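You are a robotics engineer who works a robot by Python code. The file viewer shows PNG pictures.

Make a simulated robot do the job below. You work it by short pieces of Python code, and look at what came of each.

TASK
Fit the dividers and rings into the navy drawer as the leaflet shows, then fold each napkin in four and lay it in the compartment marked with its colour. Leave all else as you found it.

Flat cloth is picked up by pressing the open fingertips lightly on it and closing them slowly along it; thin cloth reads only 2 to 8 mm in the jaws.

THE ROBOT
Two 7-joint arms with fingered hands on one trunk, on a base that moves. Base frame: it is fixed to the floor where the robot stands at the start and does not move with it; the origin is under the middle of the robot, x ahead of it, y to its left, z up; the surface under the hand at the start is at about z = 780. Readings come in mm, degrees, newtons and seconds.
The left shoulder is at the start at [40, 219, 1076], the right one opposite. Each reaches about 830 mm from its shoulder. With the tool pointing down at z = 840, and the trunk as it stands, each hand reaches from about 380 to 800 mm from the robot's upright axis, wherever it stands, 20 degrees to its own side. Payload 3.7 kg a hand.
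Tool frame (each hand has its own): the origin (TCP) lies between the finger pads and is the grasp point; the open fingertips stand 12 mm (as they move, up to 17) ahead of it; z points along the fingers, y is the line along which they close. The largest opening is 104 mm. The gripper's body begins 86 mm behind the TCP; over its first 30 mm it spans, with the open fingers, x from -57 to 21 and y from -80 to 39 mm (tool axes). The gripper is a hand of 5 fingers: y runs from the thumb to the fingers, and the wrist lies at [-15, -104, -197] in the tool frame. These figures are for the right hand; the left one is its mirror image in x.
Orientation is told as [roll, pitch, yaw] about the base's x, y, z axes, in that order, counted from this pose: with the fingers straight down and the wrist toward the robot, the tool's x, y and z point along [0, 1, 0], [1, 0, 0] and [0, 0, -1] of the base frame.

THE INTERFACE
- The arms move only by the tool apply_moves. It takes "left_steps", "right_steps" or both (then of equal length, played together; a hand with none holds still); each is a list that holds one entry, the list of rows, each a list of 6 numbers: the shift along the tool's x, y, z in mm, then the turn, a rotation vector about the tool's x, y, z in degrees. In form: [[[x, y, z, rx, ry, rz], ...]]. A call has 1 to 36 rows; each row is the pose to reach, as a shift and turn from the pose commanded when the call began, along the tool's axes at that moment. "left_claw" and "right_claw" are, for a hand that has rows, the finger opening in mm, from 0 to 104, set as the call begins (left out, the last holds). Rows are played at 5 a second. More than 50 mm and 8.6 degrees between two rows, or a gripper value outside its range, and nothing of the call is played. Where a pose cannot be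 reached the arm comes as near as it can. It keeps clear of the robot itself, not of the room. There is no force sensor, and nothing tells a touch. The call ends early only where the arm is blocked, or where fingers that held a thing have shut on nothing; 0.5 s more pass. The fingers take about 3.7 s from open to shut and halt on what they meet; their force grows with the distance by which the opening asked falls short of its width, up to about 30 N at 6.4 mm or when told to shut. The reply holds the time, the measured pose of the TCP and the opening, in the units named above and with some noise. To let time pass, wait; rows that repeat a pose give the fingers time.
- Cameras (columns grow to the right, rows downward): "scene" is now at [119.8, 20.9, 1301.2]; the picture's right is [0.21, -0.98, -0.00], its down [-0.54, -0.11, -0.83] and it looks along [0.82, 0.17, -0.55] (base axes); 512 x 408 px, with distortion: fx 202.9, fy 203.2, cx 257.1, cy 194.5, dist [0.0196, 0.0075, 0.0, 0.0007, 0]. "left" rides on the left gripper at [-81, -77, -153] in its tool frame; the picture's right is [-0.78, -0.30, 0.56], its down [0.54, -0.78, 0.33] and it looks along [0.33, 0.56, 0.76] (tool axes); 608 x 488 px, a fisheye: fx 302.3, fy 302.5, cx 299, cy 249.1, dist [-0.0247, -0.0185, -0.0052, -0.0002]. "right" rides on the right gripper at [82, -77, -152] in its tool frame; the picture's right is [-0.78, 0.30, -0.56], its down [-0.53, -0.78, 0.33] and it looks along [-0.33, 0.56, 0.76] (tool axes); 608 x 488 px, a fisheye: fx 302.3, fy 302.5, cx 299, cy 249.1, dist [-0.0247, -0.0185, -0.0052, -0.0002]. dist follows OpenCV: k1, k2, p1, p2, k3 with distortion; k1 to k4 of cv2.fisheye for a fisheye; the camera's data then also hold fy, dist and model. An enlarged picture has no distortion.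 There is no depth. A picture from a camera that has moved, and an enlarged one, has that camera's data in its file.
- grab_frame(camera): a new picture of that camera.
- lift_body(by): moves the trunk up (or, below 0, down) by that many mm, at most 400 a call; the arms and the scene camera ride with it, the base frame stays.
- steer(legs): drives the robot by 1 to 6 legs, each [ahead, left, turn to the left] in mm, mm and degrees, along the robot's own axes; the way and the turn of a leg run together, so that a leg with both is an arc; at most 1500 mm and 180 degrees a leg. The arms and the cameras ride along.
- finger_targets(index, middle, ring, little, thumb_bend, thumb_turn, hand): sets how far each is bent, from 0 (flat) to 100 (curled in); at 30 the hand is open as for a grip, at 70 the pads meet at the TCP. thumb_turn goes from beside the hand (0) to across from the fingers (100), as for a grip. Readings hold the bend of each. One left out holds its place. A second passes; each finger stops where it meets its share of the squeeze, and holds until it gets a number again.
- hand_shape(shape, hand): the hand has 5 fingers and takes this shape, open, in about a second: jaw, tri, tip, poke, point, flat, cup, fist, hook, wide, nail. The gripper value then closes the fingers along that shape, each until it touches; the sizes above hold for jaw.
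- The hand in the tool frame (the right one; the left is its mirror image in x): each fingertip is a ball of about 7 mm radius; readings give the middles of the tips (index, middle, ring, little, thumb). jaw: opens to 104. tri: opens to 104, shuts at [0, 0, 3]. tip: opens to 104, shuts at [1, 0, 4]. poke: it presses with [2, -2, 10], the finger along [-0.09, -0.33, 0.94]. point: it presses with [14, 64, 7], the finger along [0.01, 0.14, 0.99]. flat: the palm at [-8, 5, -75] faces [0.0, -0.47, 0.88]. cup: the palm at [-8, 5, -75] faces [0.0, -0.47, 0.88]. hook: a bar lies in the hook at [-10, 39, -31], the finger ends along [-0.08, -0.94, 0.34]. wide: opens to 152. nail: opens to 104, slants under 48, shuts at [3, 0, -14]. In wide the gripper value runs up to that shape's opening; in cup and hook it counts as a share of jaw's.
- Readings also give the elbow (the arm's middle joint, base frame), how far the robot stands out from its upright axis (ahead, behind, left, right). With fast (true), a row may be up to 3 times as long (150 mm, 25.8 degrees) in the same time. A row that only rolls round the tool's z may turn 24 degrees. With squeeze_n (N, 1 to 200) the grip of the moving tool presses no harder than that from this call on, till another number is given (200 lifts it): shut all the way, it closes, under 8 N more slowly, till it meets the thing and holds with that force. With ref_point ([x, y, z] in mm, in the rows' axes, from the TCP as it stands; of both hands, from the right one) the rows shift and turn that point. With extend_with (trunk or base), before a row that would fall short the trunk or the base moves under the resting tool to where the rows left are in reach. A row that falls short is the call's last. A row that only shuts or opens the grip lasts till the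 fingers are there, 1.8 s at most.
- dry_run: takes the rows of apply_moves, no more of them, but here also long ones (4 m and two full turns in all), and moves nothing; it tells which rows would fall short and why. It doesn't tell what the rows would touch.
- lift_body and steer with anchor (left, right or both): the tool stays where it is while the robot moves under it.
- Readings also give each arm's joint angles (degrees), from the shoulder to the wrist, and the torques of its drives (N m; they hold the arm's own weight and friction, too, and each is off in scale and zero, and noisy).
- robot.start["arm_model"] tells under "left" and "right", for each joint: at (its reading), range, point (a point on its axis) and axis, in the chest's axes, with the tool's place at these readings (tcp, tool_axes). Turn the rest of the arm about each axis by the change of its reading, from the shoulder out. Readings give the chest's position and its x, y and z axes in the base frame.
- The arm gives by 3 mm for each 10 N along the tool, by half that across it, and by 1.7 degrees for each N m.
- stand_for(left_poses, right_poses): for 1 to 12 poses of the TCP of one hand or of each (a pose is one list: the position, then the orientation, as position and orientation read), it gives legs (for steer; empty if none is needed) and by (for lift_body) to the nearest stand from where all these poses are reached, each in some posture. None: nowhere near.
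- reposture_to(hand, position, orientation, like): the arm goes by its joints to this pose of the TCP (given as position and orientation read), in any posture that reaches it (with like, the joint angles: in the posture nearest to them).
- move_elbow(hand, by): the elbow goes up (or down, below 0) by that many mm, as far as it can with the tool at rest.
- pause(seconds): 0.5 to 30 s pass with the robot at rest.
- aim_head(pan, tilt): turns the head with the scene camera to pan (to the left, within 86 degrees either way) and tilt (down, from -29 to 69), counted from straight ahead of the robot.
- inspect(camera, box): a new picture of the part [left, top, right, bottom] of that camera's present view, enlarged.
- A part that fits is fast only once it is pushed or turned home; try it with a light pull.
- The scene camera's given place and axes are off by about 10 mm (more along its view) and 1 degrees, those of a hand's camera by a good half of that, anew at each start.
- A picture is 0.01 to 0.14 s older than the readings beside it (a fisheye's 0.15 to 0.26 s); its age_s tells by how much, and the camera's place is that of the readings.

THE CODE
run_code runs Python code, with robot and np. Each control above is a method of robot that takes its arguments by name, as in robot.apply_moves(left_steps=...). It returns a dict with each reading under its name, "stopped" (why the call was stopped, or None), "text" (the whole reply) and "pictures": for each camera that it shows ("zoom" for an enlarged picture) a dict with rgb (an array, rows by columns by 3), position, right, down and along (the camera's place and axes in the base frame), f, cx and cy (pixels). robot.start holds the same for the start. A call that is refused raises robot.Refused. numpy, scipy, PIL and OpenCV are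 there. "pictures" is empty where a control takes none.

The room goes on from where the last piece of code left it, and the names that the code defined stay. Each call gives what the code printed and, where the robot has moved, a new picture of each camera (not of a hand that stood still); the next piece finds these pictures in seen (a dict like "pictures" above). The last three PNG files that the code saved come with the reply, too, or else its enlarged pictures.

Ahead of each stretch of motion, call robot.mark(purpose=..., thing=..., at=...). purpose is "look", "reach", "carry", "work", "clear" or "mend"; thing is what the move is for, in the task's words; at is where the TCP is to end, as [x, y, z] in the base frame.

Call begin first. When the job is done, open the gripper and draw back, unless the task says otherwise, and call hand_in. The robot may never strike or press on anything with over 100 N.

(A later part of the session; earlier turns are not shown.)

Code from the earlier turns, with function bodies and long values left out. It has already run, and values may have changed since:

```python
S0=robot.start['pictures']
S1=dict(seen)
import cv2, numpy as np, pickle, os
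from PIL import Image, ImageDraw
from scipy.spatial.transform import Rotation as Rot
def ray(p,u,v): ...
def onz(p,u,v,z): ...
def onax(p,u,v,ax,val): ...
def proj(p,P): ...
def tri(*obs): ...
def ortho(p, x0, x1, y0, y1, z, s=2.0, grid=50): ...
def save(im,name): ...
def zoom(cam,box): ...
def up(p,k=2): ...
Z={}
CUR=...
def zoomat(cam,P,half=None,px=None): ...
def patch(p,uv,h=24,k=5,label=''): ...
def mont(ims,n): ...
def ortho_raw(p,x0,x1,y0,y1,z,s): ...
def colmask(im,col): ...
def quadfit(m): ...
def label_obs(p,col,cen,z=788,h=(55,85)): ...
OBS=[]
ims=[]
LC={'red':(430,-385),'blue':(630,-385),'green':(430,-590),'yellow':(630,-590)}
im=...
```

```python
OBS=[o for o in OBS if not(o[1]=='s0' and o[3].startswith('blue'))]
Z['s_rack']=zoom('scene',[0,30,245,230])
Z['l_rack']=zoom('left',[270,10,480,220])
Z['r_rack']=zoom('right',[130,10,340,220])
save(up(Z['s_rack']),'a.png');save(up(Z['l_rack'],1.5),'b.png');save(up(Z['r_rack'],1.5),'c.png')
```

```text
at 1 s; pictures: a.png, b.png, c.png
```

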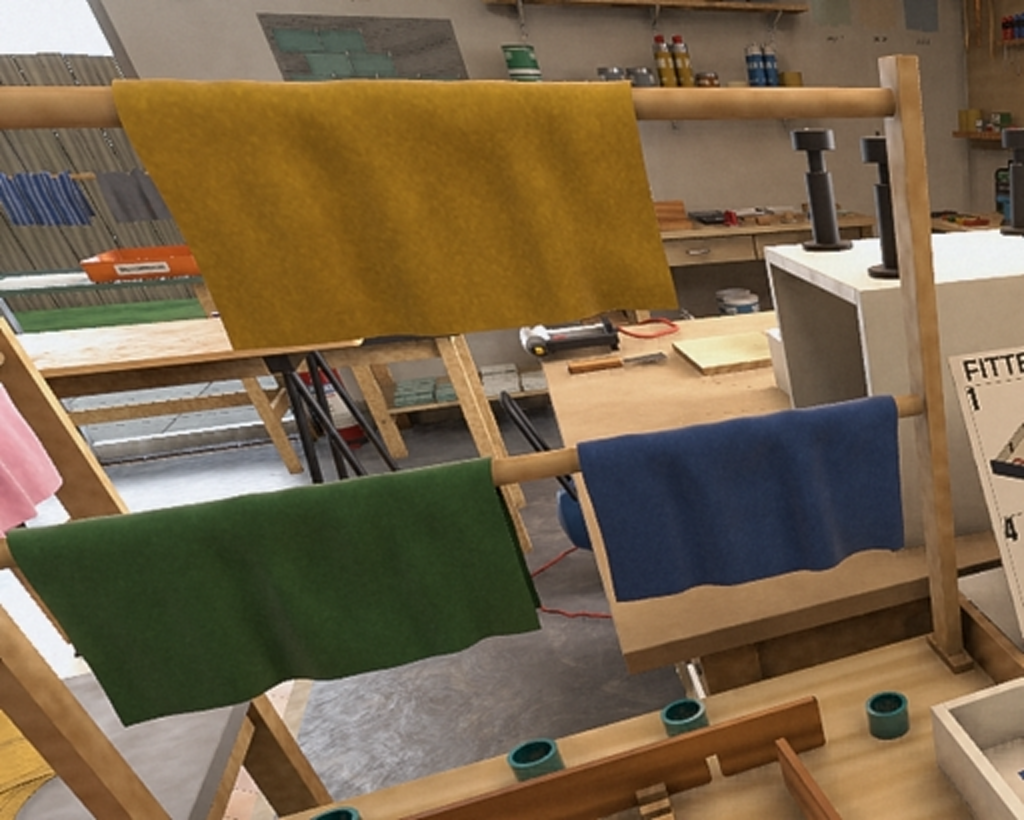

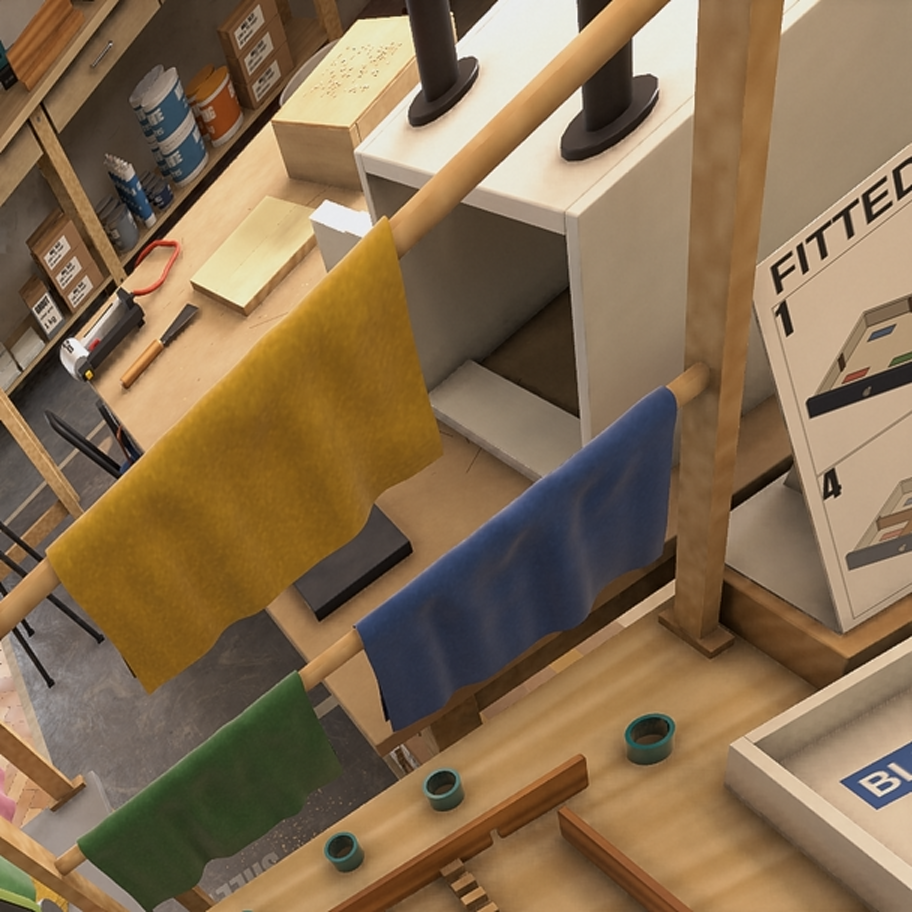

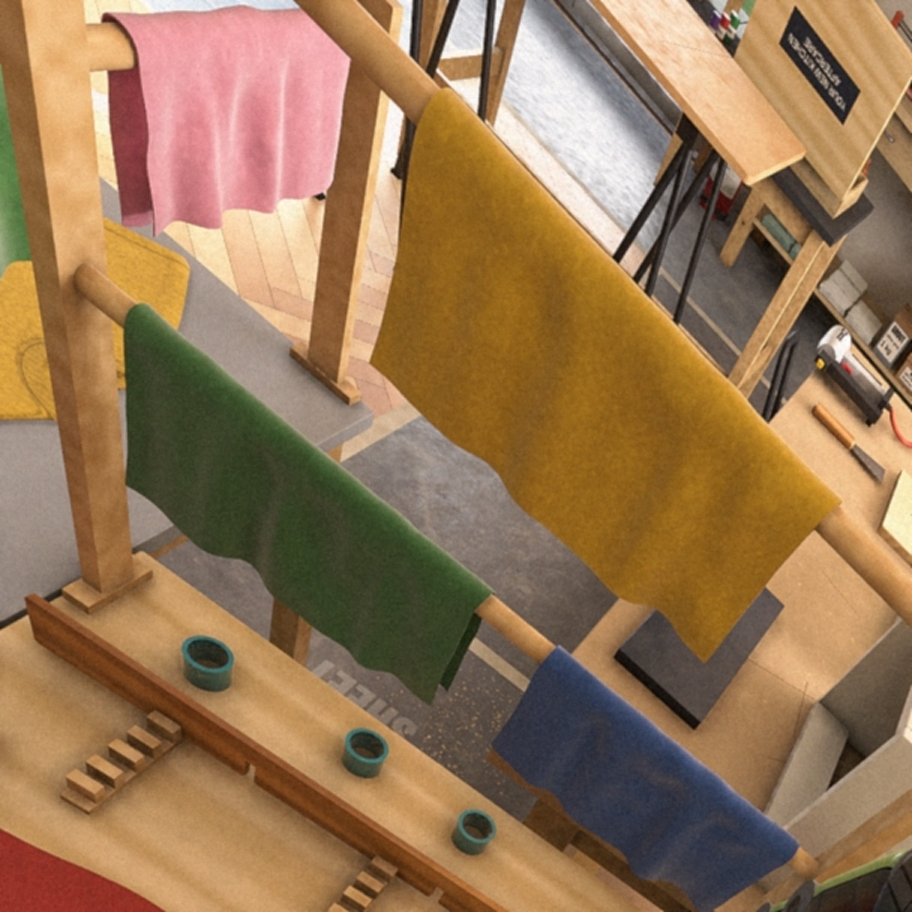

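```python
def add(cam,pid,p,k,d,off=(0,0)):
    for nm,(u,v) in d.items(): OBS.append((cam,pid,p,nm,(u-off[0]+0.5)/k-0.5,(v-off[1]+0.5)/k-0.5))
add('scene','s1',Z['s_rack'],2,dict(y_bl=(233,349),y_br=(678,308),g_bl=(124,725),g_br=(539,629),b_bl=(617,601),b_br=(903,549),ring2=(534,751),ring3=(683,711),ring4=(888,703),cab=(860,293),dr_fl=(932,708)))
add('left','l0',Z['l_rack'],1.5,dict(y_bl=(149,695),y_br=(443,455),g_br=(342,771),b_bl=(392,731),b_br=(664,556),ring2=(342,846),ring3=(441,782),ring4=(650,730),cab=(566,211),dr_fl=(729,745)))
add('right','r0',Z['r_rack'],1.5,dict(y_bl=(370,362),y_br=(704,662),g_bl=(126,484),g_br=(431,704),b_bl=(491,745),ring2=(366,745),ring3=(475,826),ring1=(207,653)))
add('left','l0',Z['l_nap'],1,dict(n_fl=(18,185),n_fr=(286,34),n_nr=(538,350),n_nl=(163,492),t_nl=(101,572)))
add('right','r0',Z['r_nap'],1,dict(n_fl=(992,130),n_fr=(1214,250),n_nr=(1050,452),n_nl=(697,333)),off=(608,0))
add('scene','s1',Z['s_tab'],2,dict(n_fl=(201,439),n_fr=(648,258),n_nr=(761,617),ring1=(300,174)))
add('right','r0',Z['r_dr'],1,dict(dr_fl=(968,606)),off=(608,608))
OBS=[o for o in OBS if not (o[1]=='r0' and o[3]=='dr_fl')]
print(os.listdir('.'))
im=Image.open('003_zoom.png'); print(im.info)
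```

```text
['now.json', '.link', '.new', 'a.png', '.mark', 'c.png', '.shown', 'printed.txt', 'pics', 'b.png']
Traceback (most recent call last):
  File "code10", line 12, in <module>
    im=Image.open('003_zoom.png'); print(im.info)
FileNotFoundError: [Errno 2] No such file or directory: '003_zoom.png'
at 1 s; pictures: none, as the robot has not moved
```

```python
print(os.listdir('pics'))
im=Image.open('pics/003_zoom.png'); print(im.info)
```

```text
['011_zoom.png', '001_scene.png', '021_zoom.png', '001_right.png', '007_zoom.json', '024_zoom.json', '012_zoom.json', '004_zoom.png', '013_zoom.json', '022_zoom.json', '008_zoom.png', '000_scene.png', '003_zoom.json', '023_zoom.png', '000_left.json', '016_left.json', '006_scene.png', '001_right.json', '000_left.png', '015_zoom.json', '022_zoom.png', '006_left.json', '002_zoom.json', '018_zoom.png', '000_scene.json', '012_zoom.png', '011_zoom.json', '007_zoom.png', '010_zoom.json', '014_zoom.json', '008_zoom.json', '009_zoom.png', '006_left.png', '025_zoom.json', '000_right.png', '014_zoom.png', '020_zoom.png', '001_left.png', '006_scene.json', '001_left.json', '006_right.json', '023_zoom.json', '018_zoom.json', '017_right.json', '020_zoom.json', '004_zoom.json', '021_zoom.json', '019_zoom.json', '024_zoom.png', '010_zoom.png', '013_zoom.png', '025_zoom.png', '006_right.png', '003_zoom.png', '016_left.png', '009_zoom.json', '002_zoom.png', '019_zoom.png', '015_zoom.png', '001_scene.json', '000_right.json', '017_right.png']
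{}
at 1 s; pictures: none, as the robot has not moved
```

```python
import json
from scipy.optimize import least_squares
def loadpic(n):
    d=json.load(open(f'pics/{n}.json'))
    p={k:(np.array(v) if isinstance(v,list) else v) for k,v in d.items()}
    p['rgb']=np.array(Image.open(f'pics/{n}.png').convert('RGB'));return p
Z['s0_tab']=loadpic('003_zoom'); print({a:b for a,b in Z['s0_tab'].items() if a!='rgb'})
add('scene','s0',Z['s0_tab'],1,dict(n_fl=(149.5,126),n_fr=(325,149),n_nr=(324,359),n_nl=(62,304),ring1=(206,41),ring2=(277,44),ring3=(342,52),ring4=(443,90)))
MOUNT={c:np.zeros(6) for c in ['scene','left','right']}
def axes(p):
    R=np.stack([p['right'],p['down'],p['along']],1); U,_,Vt=np.linalg.svd(R); return U@Vt
def corr(p,cam,m=None,po=None):
    m=MOUNT[cam] if m is None else m
    R=axes(p);q=dict(p);R2=R@Rot.from_rotvec(np.radians(m[3:])).as_matrix()
    q['position']=p['position']+R@m[:3]
    if po is not None:
        q['position']=q['position']+po[:3];R2=Rot.from_rotvec(np.radians(po[3:])).as_matrix()@R2
    q['right'],q['down'],q['along']=R2.T;return q
def BA(OBS,groups={},extra=None,posesig=(2.0,0.15),verbose=True,sig=0.06,basepose=None):
    cams=['scene','left','right'];pids=sorted({o[1] for o in OBS});names=sorted({o[3] for o in OBS})
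    cnt={n:len({o[1] for o in OBS if o[3]==n}) for n in names}
    ing={n for g in groups.values() for n in g[0]}
    names=[n for n in names if cnt[n]>=2 or n in ing];O=[o for o in OBS if o[3] in names]
    Rs=np.array([axes(o[2]) for o in O]);Ts=np.array([o[2]['position'] for o in O])
    ds=np.array([axes(o[2]).T@ray(o[2],o[4],o[5])[1] for o in O])
    ci=np.array([cams.index(o[0]) for o in O]);pi=np.array([pids.index(o[1]) for o in O]);ni=np.array([names.index(o[3]) for o in O])
    X0=[]
    for n in names:
        ob=[(o[2],o[4],o[5]) for o in O if o[3]==n]
        X0.append(tri(*ob)[0] if cnt[n]>=2 else onz(*ob[0],785))
    gk=list(groups)
    x0=np.concatenate([np.concatenate([MOUNT[c] for c in cams]),np.zeros(6*len(pids)),np.ravel(X0),[groups[g][1] for g in gk]])
    def un(x):
        a=18;b=a+6*len(pids);c=b+3*len(names)
        return x[:a].reshape(3,6),x[a:b].reshape(-1,6),x[b:c].reshape(-1,3),x[c:]
    def rr(x):
        M,Po,X,G=un(x)
        Rm=Rot.from_rotvec(np.radians(M[:,3:])).as_matrix()[ci];Rp=Rot.from_rotvec(np.radians(Po[:,3:])).as_matrix()[pi]
        d=np.einsum('nij,nj->ni',Rp@Rs@Rm,ds);o=Ts+np.einsum('nij,nj->ni',Rs,M[ci,:3])+Po[pi,:3]
        v=X[ni]-o;L=np.linalg.norm(v,axis=1,keepdims=True)
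        return np.degrees(np.cross(v/L,d)),L
    def f(x):
        M,Po,X,G=un(x);e,L=rr(x)
        r=[(e/np.hypot(sig,np.degrees(0.4/L))).ravel(),M[0]/np.array([7,7,12,.7,.7,.7]),(M[1:]/np.array([4,4,6,.45,.45,.45])).ravel(),(Po/np.array([posesig[0]]*3+[posesig[1]]*3)).ravel()]
        for j,g in enumerate(gk):
            r.append([(X[names.index(n),2]-G[j])/0.5 for n in groups[g][0] if n in names]);r.append([(G[j]-groups[g][1])/groups[g][2]])
        if extra: r.append(extra({n:X[i] for i,n in enumerate(names)},dict(zip(gk,G))))
        return np.concatenate(r)
    s=least_squares(f,x0,loss='soft_l1',f_scale=2,x_scale='jac');M,Po,X,G=un(s.x);e,L=rr(s.x)
    if verbose:
        print('cost',s.cost,'n',len(O));print('mounts',M);print('groups',dict(zip(gk,G)))
        for p_,v in zip(pids,Po):print(' ',p_,v)
        for o,ee,l in zip(O,e,L):
            if np.linalg.norm(ee)>0.15: print('  resid',o[1],o[3],round(np.linalg.norm(ee),2),'deg',round(float(np.radians(np.linalg.norm(ee))*l[0]),1),'mm')
    return dict(zip(cams,M)),dict(zip(pids,Po)),dict(zip(names,X))
labs=[f'{c}_{k}' for c in LC for k in ['fl','fr','nl','nr']]
GR={'floor':(labs,788,10),'nap':(['n_fl','n_fr','n_nl','n_nr'],782,4),'ring':(['ring1','ring2','ring3','ring4'],810,20)}
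M,PO,PT=BA(OBS,GR)
for n,x in PT.items(): print(n,x)
```

```text
{'position': array([ 119.8,   20.9, 1301.2]), 'right': array([ 0.21, -0.98, -0.  ]), 'down': array([-0.54, -0.11, -0.83]), 'along': array([ 0.82,  0.17, -0.55]), 'f': 419.6, 'cx': 220.2, 'cy': 52.1, 'age_s': 0.044}
cost 19.583140881990662 n 89
mounts [[ 1.14  0.88  2.04 -0.84  0.1   0.61]
 [-0.8   0.61  4.66  0.18  0.01  0.07]
 [ 1.6   0.3   0.85  0.43 -0.07 -0.11]]
groups {'floor': np.float64(790.002863479605), 'nap': np.float64(782.7033453221796), 'ring': np.float64(812.0190492614645)}
  l0 [ 0.2   0.4  -0.31 -0.   -0.01 -0.02]
  r0 [ 0.11 -0.38  0.12  0.01 -0.03  0.04]
  s0 [-0.06  0.39  0.04 -0.02  0.06 -0.07]
  s1 [-0.26 -0.42 -0.13  0.01 -0.04  0.06]
b_bl [864.18 -52.86 942.51]
b_br [ 853.48 -317.78  932.29]
blue_fl [ 638.8  -328.18  790.02]
blue_fr [ 637.36 -424.09  790.02]
blue_nl [ 602.46 -327.84  789.96]
blue_nr [ 601.29 -423.71  789.99]
cab [1043.68 -368.37 1138.66]
dr_fl [ 697.81 -271.37  847.81]
g_bl [860.86 276.54 937.99]
g_br [868.73   9.99 932.18]
green_fl [ 441.11 -522.52  790.  ]
green_fr [ 439.57 -619.95  790.  ]
green_nl [ 402.56 -522.57  790.  ]
green_nr [ 401.72 -620.06  790.  ]
n_fl [616.1  251.2  782.67]
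n_fr [620.13 -46.96 782.71]
n_nl [316.66 252.76 782.71]
n_nr [321.19 -45.8  782.73]
red_fl [ 443.27 -325.04  790.  ]
red_fr [ 441.84 -422.91  790.01]
red_nl [ 404.72 -324.7   790.04]
red_nr [ 403.54 -422.47  790.  ]
ring1 [854.9  205.58 812.  ]
ring2 [872.12  53.59 812.07]
ring3 [866.98 -77.71 812.05]
ring4 [ 776.24 -254.28  811.96]
y_bl [ 861.19  112.66 1175.92]
y_br [ 855.62 -158.47 1174.32]
yellow_fl [ 637.57 -524.69  789.99]
yellow_fr [ 636.33 -622.26  790.01]
yellow_nl [ 599.41 -524.49  789.99]
yellow_nr [ 598.62 -621.51  790.01]
at 1 s; pictures: none, as the robot has not moved
```

```python
MOUNT.update(M)
def C(p,cam,pid=None): return corr(p,cam,po=PO.get(pid) if pid else None)
def vcam(p,P,half,n=300,upv=(0,0,1)):
    # virtual view looking straight at P, upright, resampled from p
    P=np.array(P,float);a=P-p['position'];d=np.linalg.norm(a);a/=d
    r=np.cross(a,upv);r/=np.linalg.norm(r);dn=np.cross(a,r);f=n/2*d/half
    U,V=np.meshgrid(np.arange(n),np.arange(n))
    D=a+((U-n/2)/f)[...,None]*r+((V-n/2)/f)[...,None]*dn
    uv=proj(p,p['position']+D*d).astype(np.float32)
    return dict(position=p['position'],right=r,down=dn,along=a,f=f,cx=n/2,cy=n/2,rgb=cv2.remap(p['rgb'],uv[...,0],uv[...,1],cv2.INTER_CUBIC))
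def zoomv(cam,P,half,n=300,pid=None,upv=(0,0,1)):
    p=C(CUR[cam],cam,pid);P=np.array(P,float);uv=proj(p,P);H,W=p['rgb'].shape[:2]
    pts=proj(p,P+half*1.25*np.array([[i,j,k] for i in(-1,1) for j in(-1,1) for k in (-1,1)])/1.3)
    l,t=pts.min(0);r_,b=pts.max(0)
    l,t,r_,b=max(0,l),max(0,t),min(W,r_),min(H,b)
    if r_-l<10 or b-t<10: return vcam(p,P,half,n,upv)
    z=zoom(cam,[l,t,r_,b]);return vcam(C(z,cam,pid),P,half,n,upv)
def sheet(vs,n,name='a.png'):
    ims=[]
    for i,v in enumerate(vs):
        im=v['rgb'].copy();cv2.putText(im,str(i),(3,14),0,0.5,(255,255,0),1);im[:,-1]=255;im[-1]=255;ims.append(im)
    save(mont(ims,n),name)
    global SH; SH=(vs,n,ims[0].shape[1],ims[0].shape[0]); return SH
def pk(u,v,sh=None):
    vs,n,w,h=sh or SH;i=int(v//h)*n+int(u//w);return (vs[i],u%w,v%h)
PIDS={'scene':'s1','left':'l0','right':'r0'}
vs=[]
for cam in ['scene','left','right']:
    for P in [(360,-170,805),(560,-155,810),(760,-138,805),(785,-185,805)]:
        vs.append(zoomv(cam,P,45,pid=PIDS[cam]))
SHa=sheet(vs,4,'a.png')
vs=[]
for cam in ['scene','left','right']:
    for P in [(310,275,805),(500,275,810),(695,272,805),(785,315,805)]:
        vs.append(zoomv(cam,P,45,pid=PIDS[cam]))
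SHb=sheet(vs,4,'b.png')
```

```text
at 1 s; pictures: a.png, b.png
```

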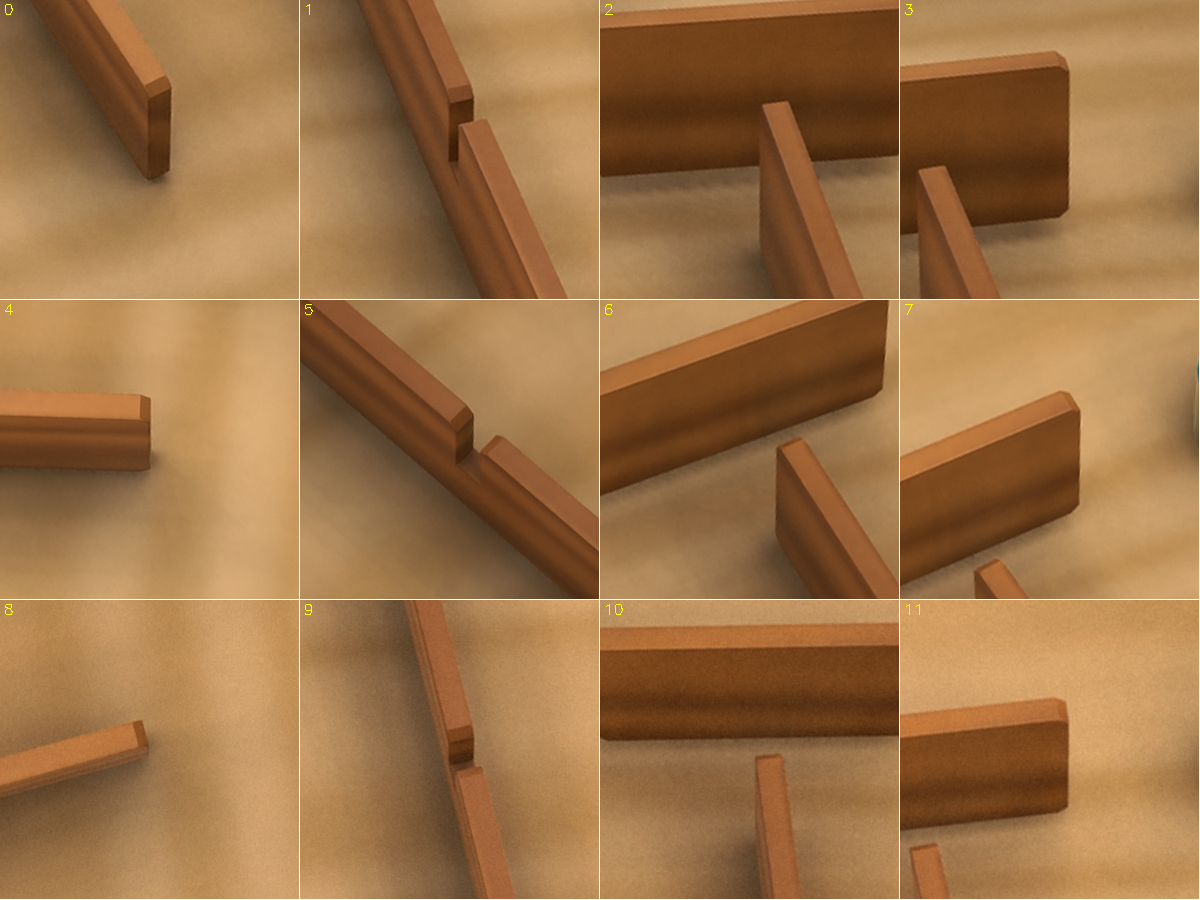

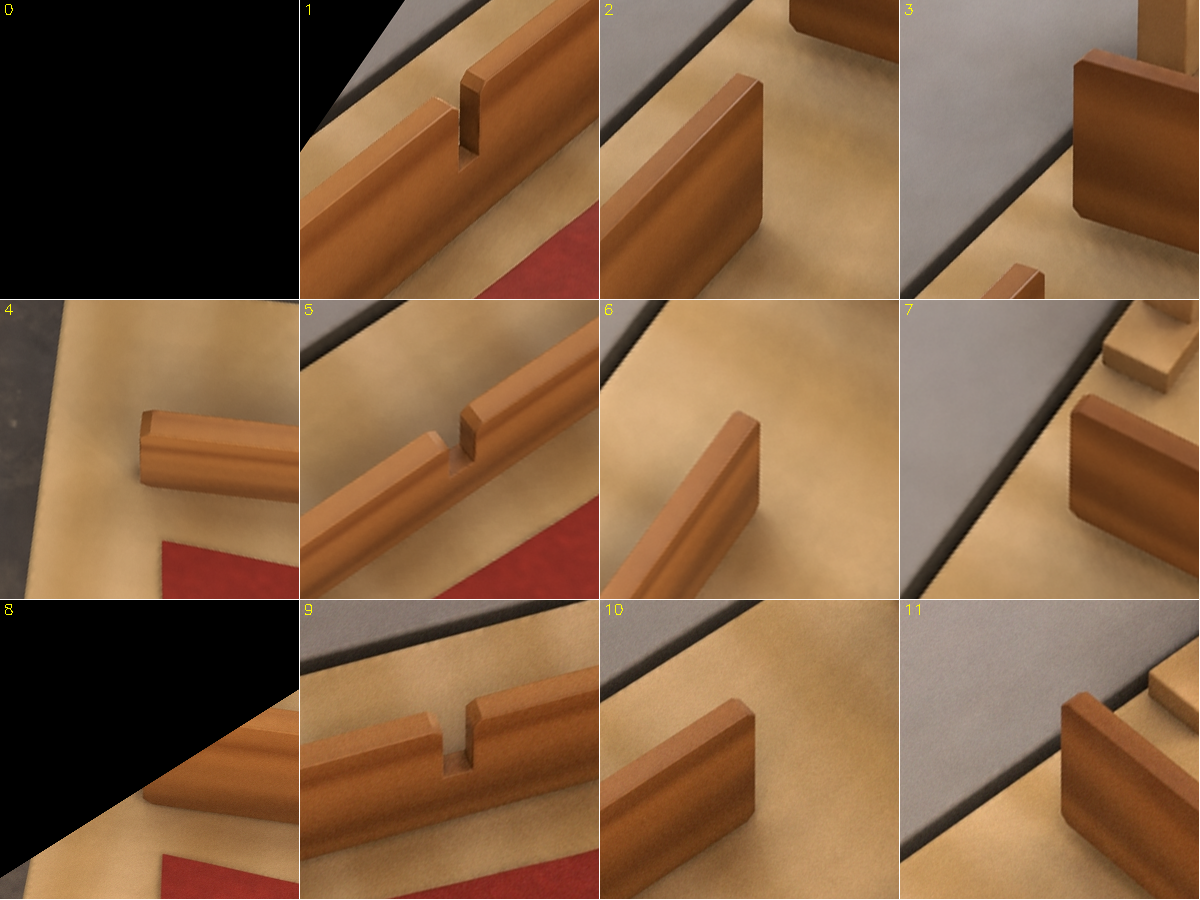

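```python
def T(sh,*uv): 
    X,e=tri(*[pk(u,v,sh) for u,v in uv]); return X,e
print('R near top',T(SHa,(156,79),(140,407),(138,737)))
print('R near end',T(SHa,(160,92),(150,410),(145,736)))
print('R notch far',T(SHa,(459,88),(458,409),(460,728)))
print('R notch near',T(SHa,(474,123),(494,448),(470,773)))
print('R far',T(SHa,(776,103),(791,445),(770,758)))
print('X right top front',T(SHa,(1061,66),(1070,408),(1058,720)))
print('X right bot front',T(SHa,(1061,216),(1070,513),(1058,811)))
print('L notch far',T(SHb,(478,70),(476,410),(480,708)))
print('L notch near',T(SHb,(443,102),(434,440),(430,722)))
print('L far',T(SHb,(747,76),(746,416),(740,706)))
print('X left top front',T(SHb,(1085,61),(1078,410),(1069,707)))
print('X left bot front',T(SHb,(1084,218),(1078,518),(1069,826)))
zt=826
print('L near', [onz(*pk(152,424,SHb),z) for z in (824,826,828)])
vs=[]
for cam in ['scene','left','right']:
    for P in [(685,-475,825),(685,-675,825),(490,-775,825),(490,-285,825),(295,-475,825),(295,-675,825)]:
        vs.append(zoomv(cam,P,45,pid=PIDS[cam],n=250))
SHc=sheet(vs,6,'a.png')
```

```text
R near top (array([ 363.05, -172.66,  839.29]), [0.6, 0.2, 0.5])
R near end (array([ 360.59, -172.91,  835.82]), [0.5, 0.3, 0.7])
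R notch far (array([ 559.51, -157.83,  836.43]), [0.3, 0.6, 0.4])
R notch near (array([ 544.92, -158.43,  835.74]), [0.3, 0.8, 0.6])
R far (array([ 740.15, -142.69,  835.9 ]), [0.4, 0.9, 0.5])
X right top front (array([ 772.53, -185.45,  843.36]), [0.4, 0.5, 0.1])
X right bot front (array([ 771.94, -185.4 ,  789.43]), [0.5, 1.0, 0.5])
L notch far (array([507.49, 270.92, 838.79]), [0.5, 1.0, 1.1])
L notch near (array([492.6 , 271.76, 836.39]), [0.3, 0.7, 0.6])
L far (array([688.93, 269.44, 836.31]), [0.3, 0.3, 0.6])
X left top front (array([778.44, 300.57, 843.41]), [0.7, 1.2, 0.9])
X left bot front (array([777.7 , 299.8 , 789.23]), [0.5, 1.0, 0.7])
L near [array([310.34, 277.36, 824.  ]), array([310.4 , 276.75, 826.  ]), array([310.47, 276.13, 828.  ])]
at 1 s; pictures: a.png
```

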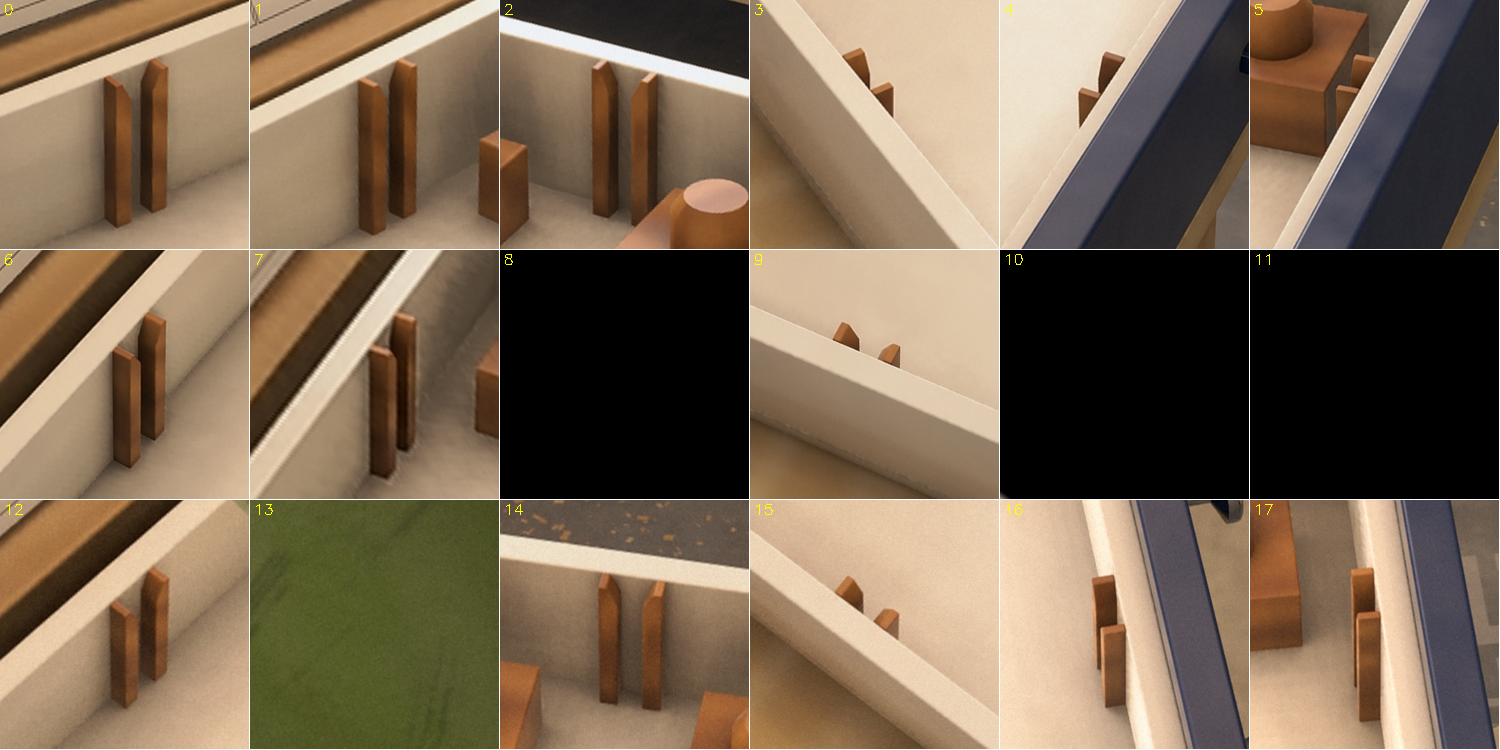

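```python
print('back1 Ltop',T(SHc,(113,79),(123,352),(120,607)))
print('back1 Rtop',T(SHc,(159,61),(155,317),(158,572)))
print('back2 Ltop',T(SHc,(369,82),(382,348)))
print('back2 Rtop',T(SHc,(406,61),(404,315)))
print('right far',T(SHc,(600,65),(607,578)))
print('right near',T(SHc,(652,76),(661,587)))
print('left far',T(SHc,(862,49),(846,323),(851,577)))
print('left near',T(SHc,(890,83),(894,344),(893,610)))
print('front1 L (inner edge)',T(SHc,(1079,89),(1101,628)))
print('front1 R',T(SHc,(1106,53),(1093,579)))
print('front2 L',T(SHc,(1338,86),(1358,614)))
print('front2 R',T(SHc,(1357,56),(1351,571)))
Z['s_dr2']=zoom('scene',[225,160,440,325])
save(ortho(C(Z['s_dr2'],'scene','s1'),230,740,-830,-230,848,s=2,grid=20),'a.png')
Z['r_dr2']=zoom('right',[170,270,380,480])
save(ortho(C(Z['r_dr2'],'right','r0'),230,740,-830,-230,848,s=2,grid=20),'b.png')
```

```text
back1 Ltop (array([ 679.79, -466.14,  850.45]), [0.2, 0.7, 0.6])
back1 Rtop (array([ 679.65, -486.13,  850.52]), [0.2, 0.8, 0.6])
back2 Ltop (array([ 676.91, -663.5 ,  850.33]), [0.3, 0.3])
back2 Rtop (array([ 677.21, -682.7 ,  850.8 ]), [0.1, 0.1])
right far (array([ 496.64, -770.91,  850.8 ]), [1.3, 1.3])
right near (array([ 476.69, -770.91,  850.96]), [0.4, 0.4])
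left far (array([ 502.53, -287.45,  851.46]), [0.2, 0.3, 0.3])
left near (array([ 483.79, -287.28,  850.68]), [0.1, 0.1, 0.1])
front1 L (inner edge) (array([ 306.39, -462.34,  850.63]), [0.6, 0.6])
front1 R (array([ 305.13, -481.79,  851.16]), [0.2, 0.2])
front2 L (array([ 303.35, -659.4 ,  851.47]), [0.6, 0.6])
front2 R (array([ 303.01, -680.11,  850.38]), [0.3, 0.3])
at 1 s; pictures: a.png, b.png
```

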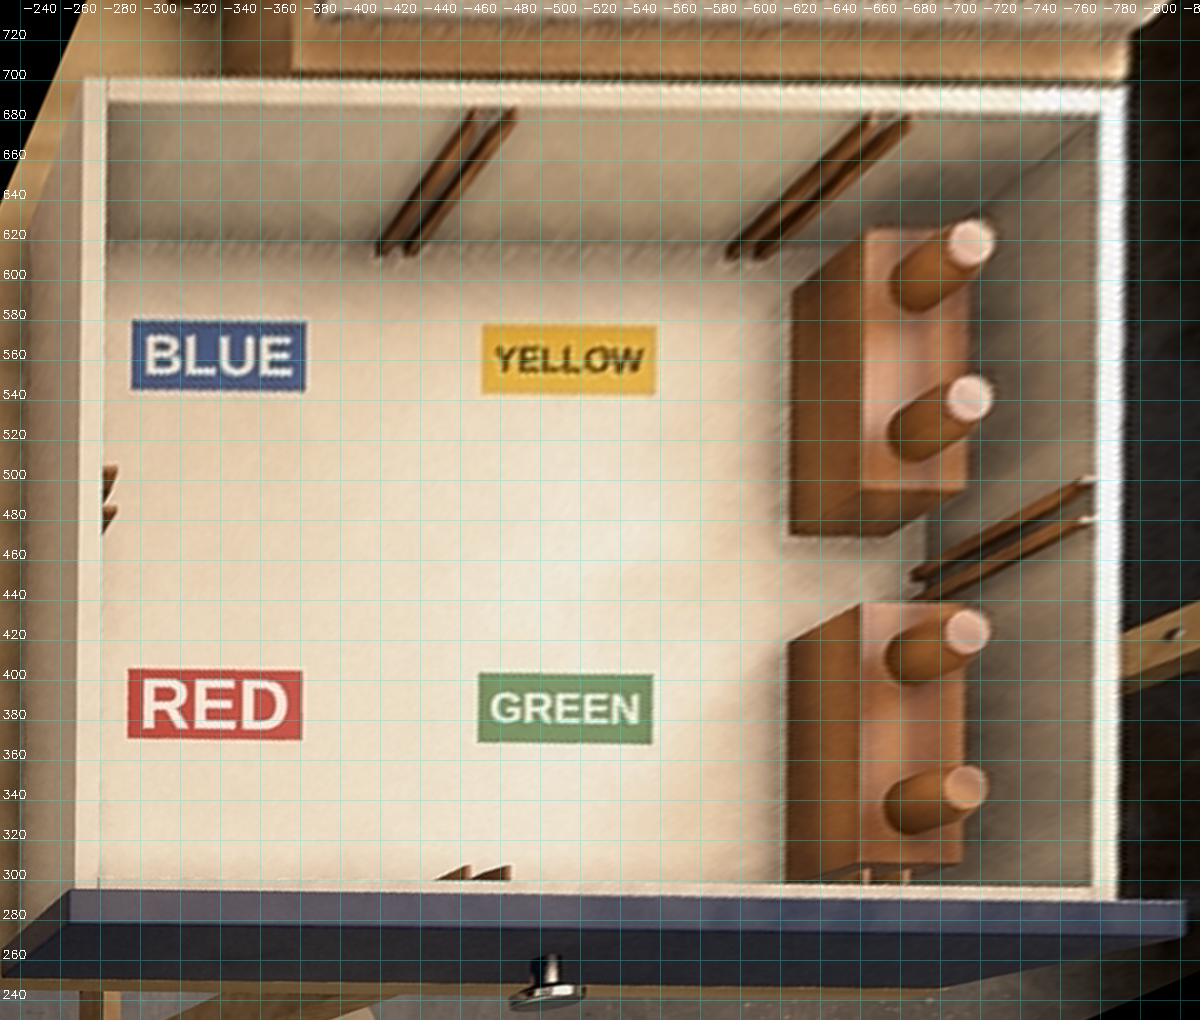

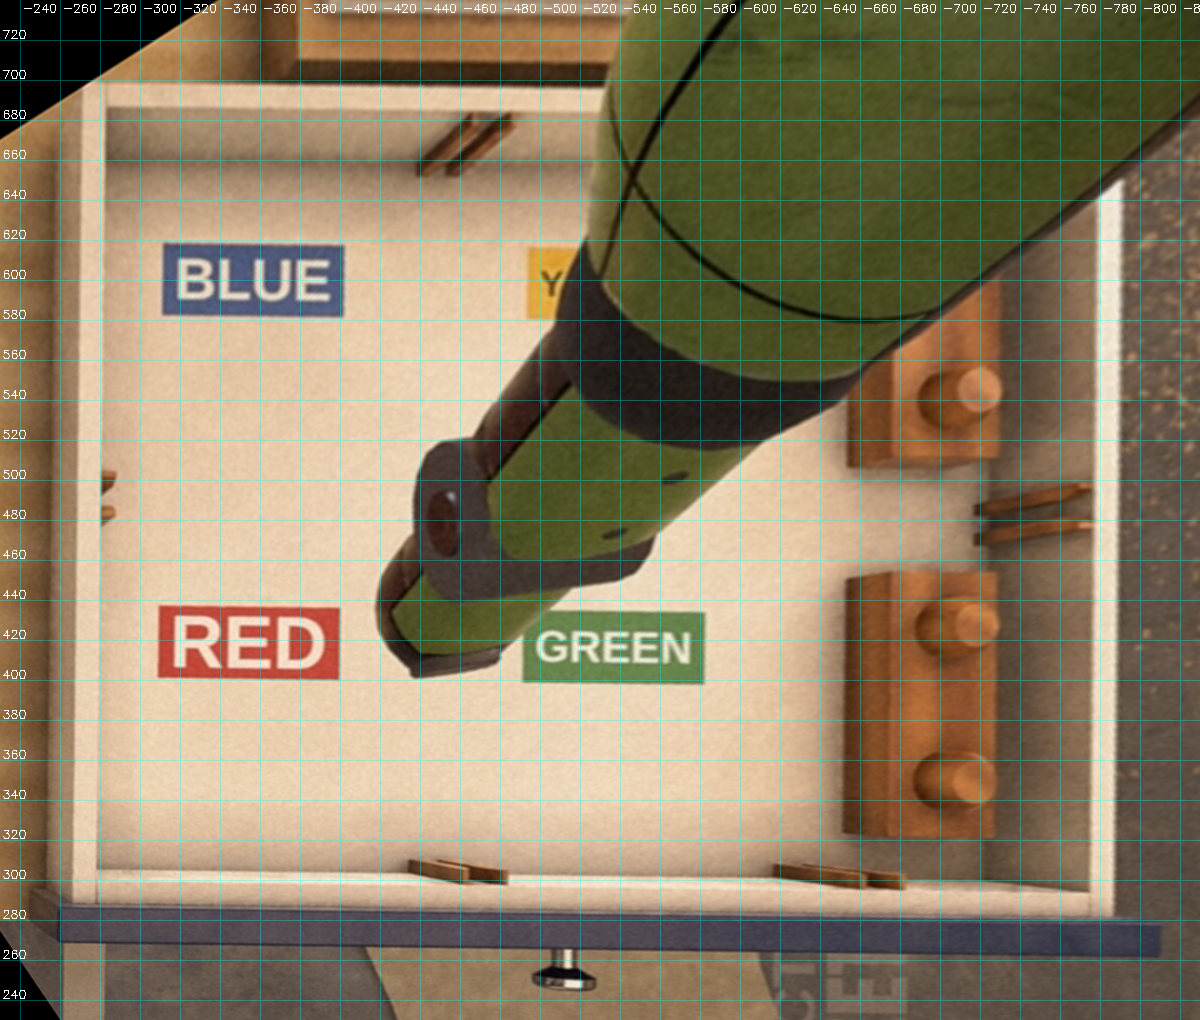

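```python
Z['r_lrack']=zoom('right',[10,10,150,160])
Z['l_lrack']=zoom('left',[170,200,380,450])
save(up(S0['scene'],2.5),'a.png');save(up(Z['r_lrack'],1.5),'b.png');save(up(Z['l_lrack'],1.5),'c.png')
```

```text
at 1 s; pictures: a.png, b.png, c.png
```

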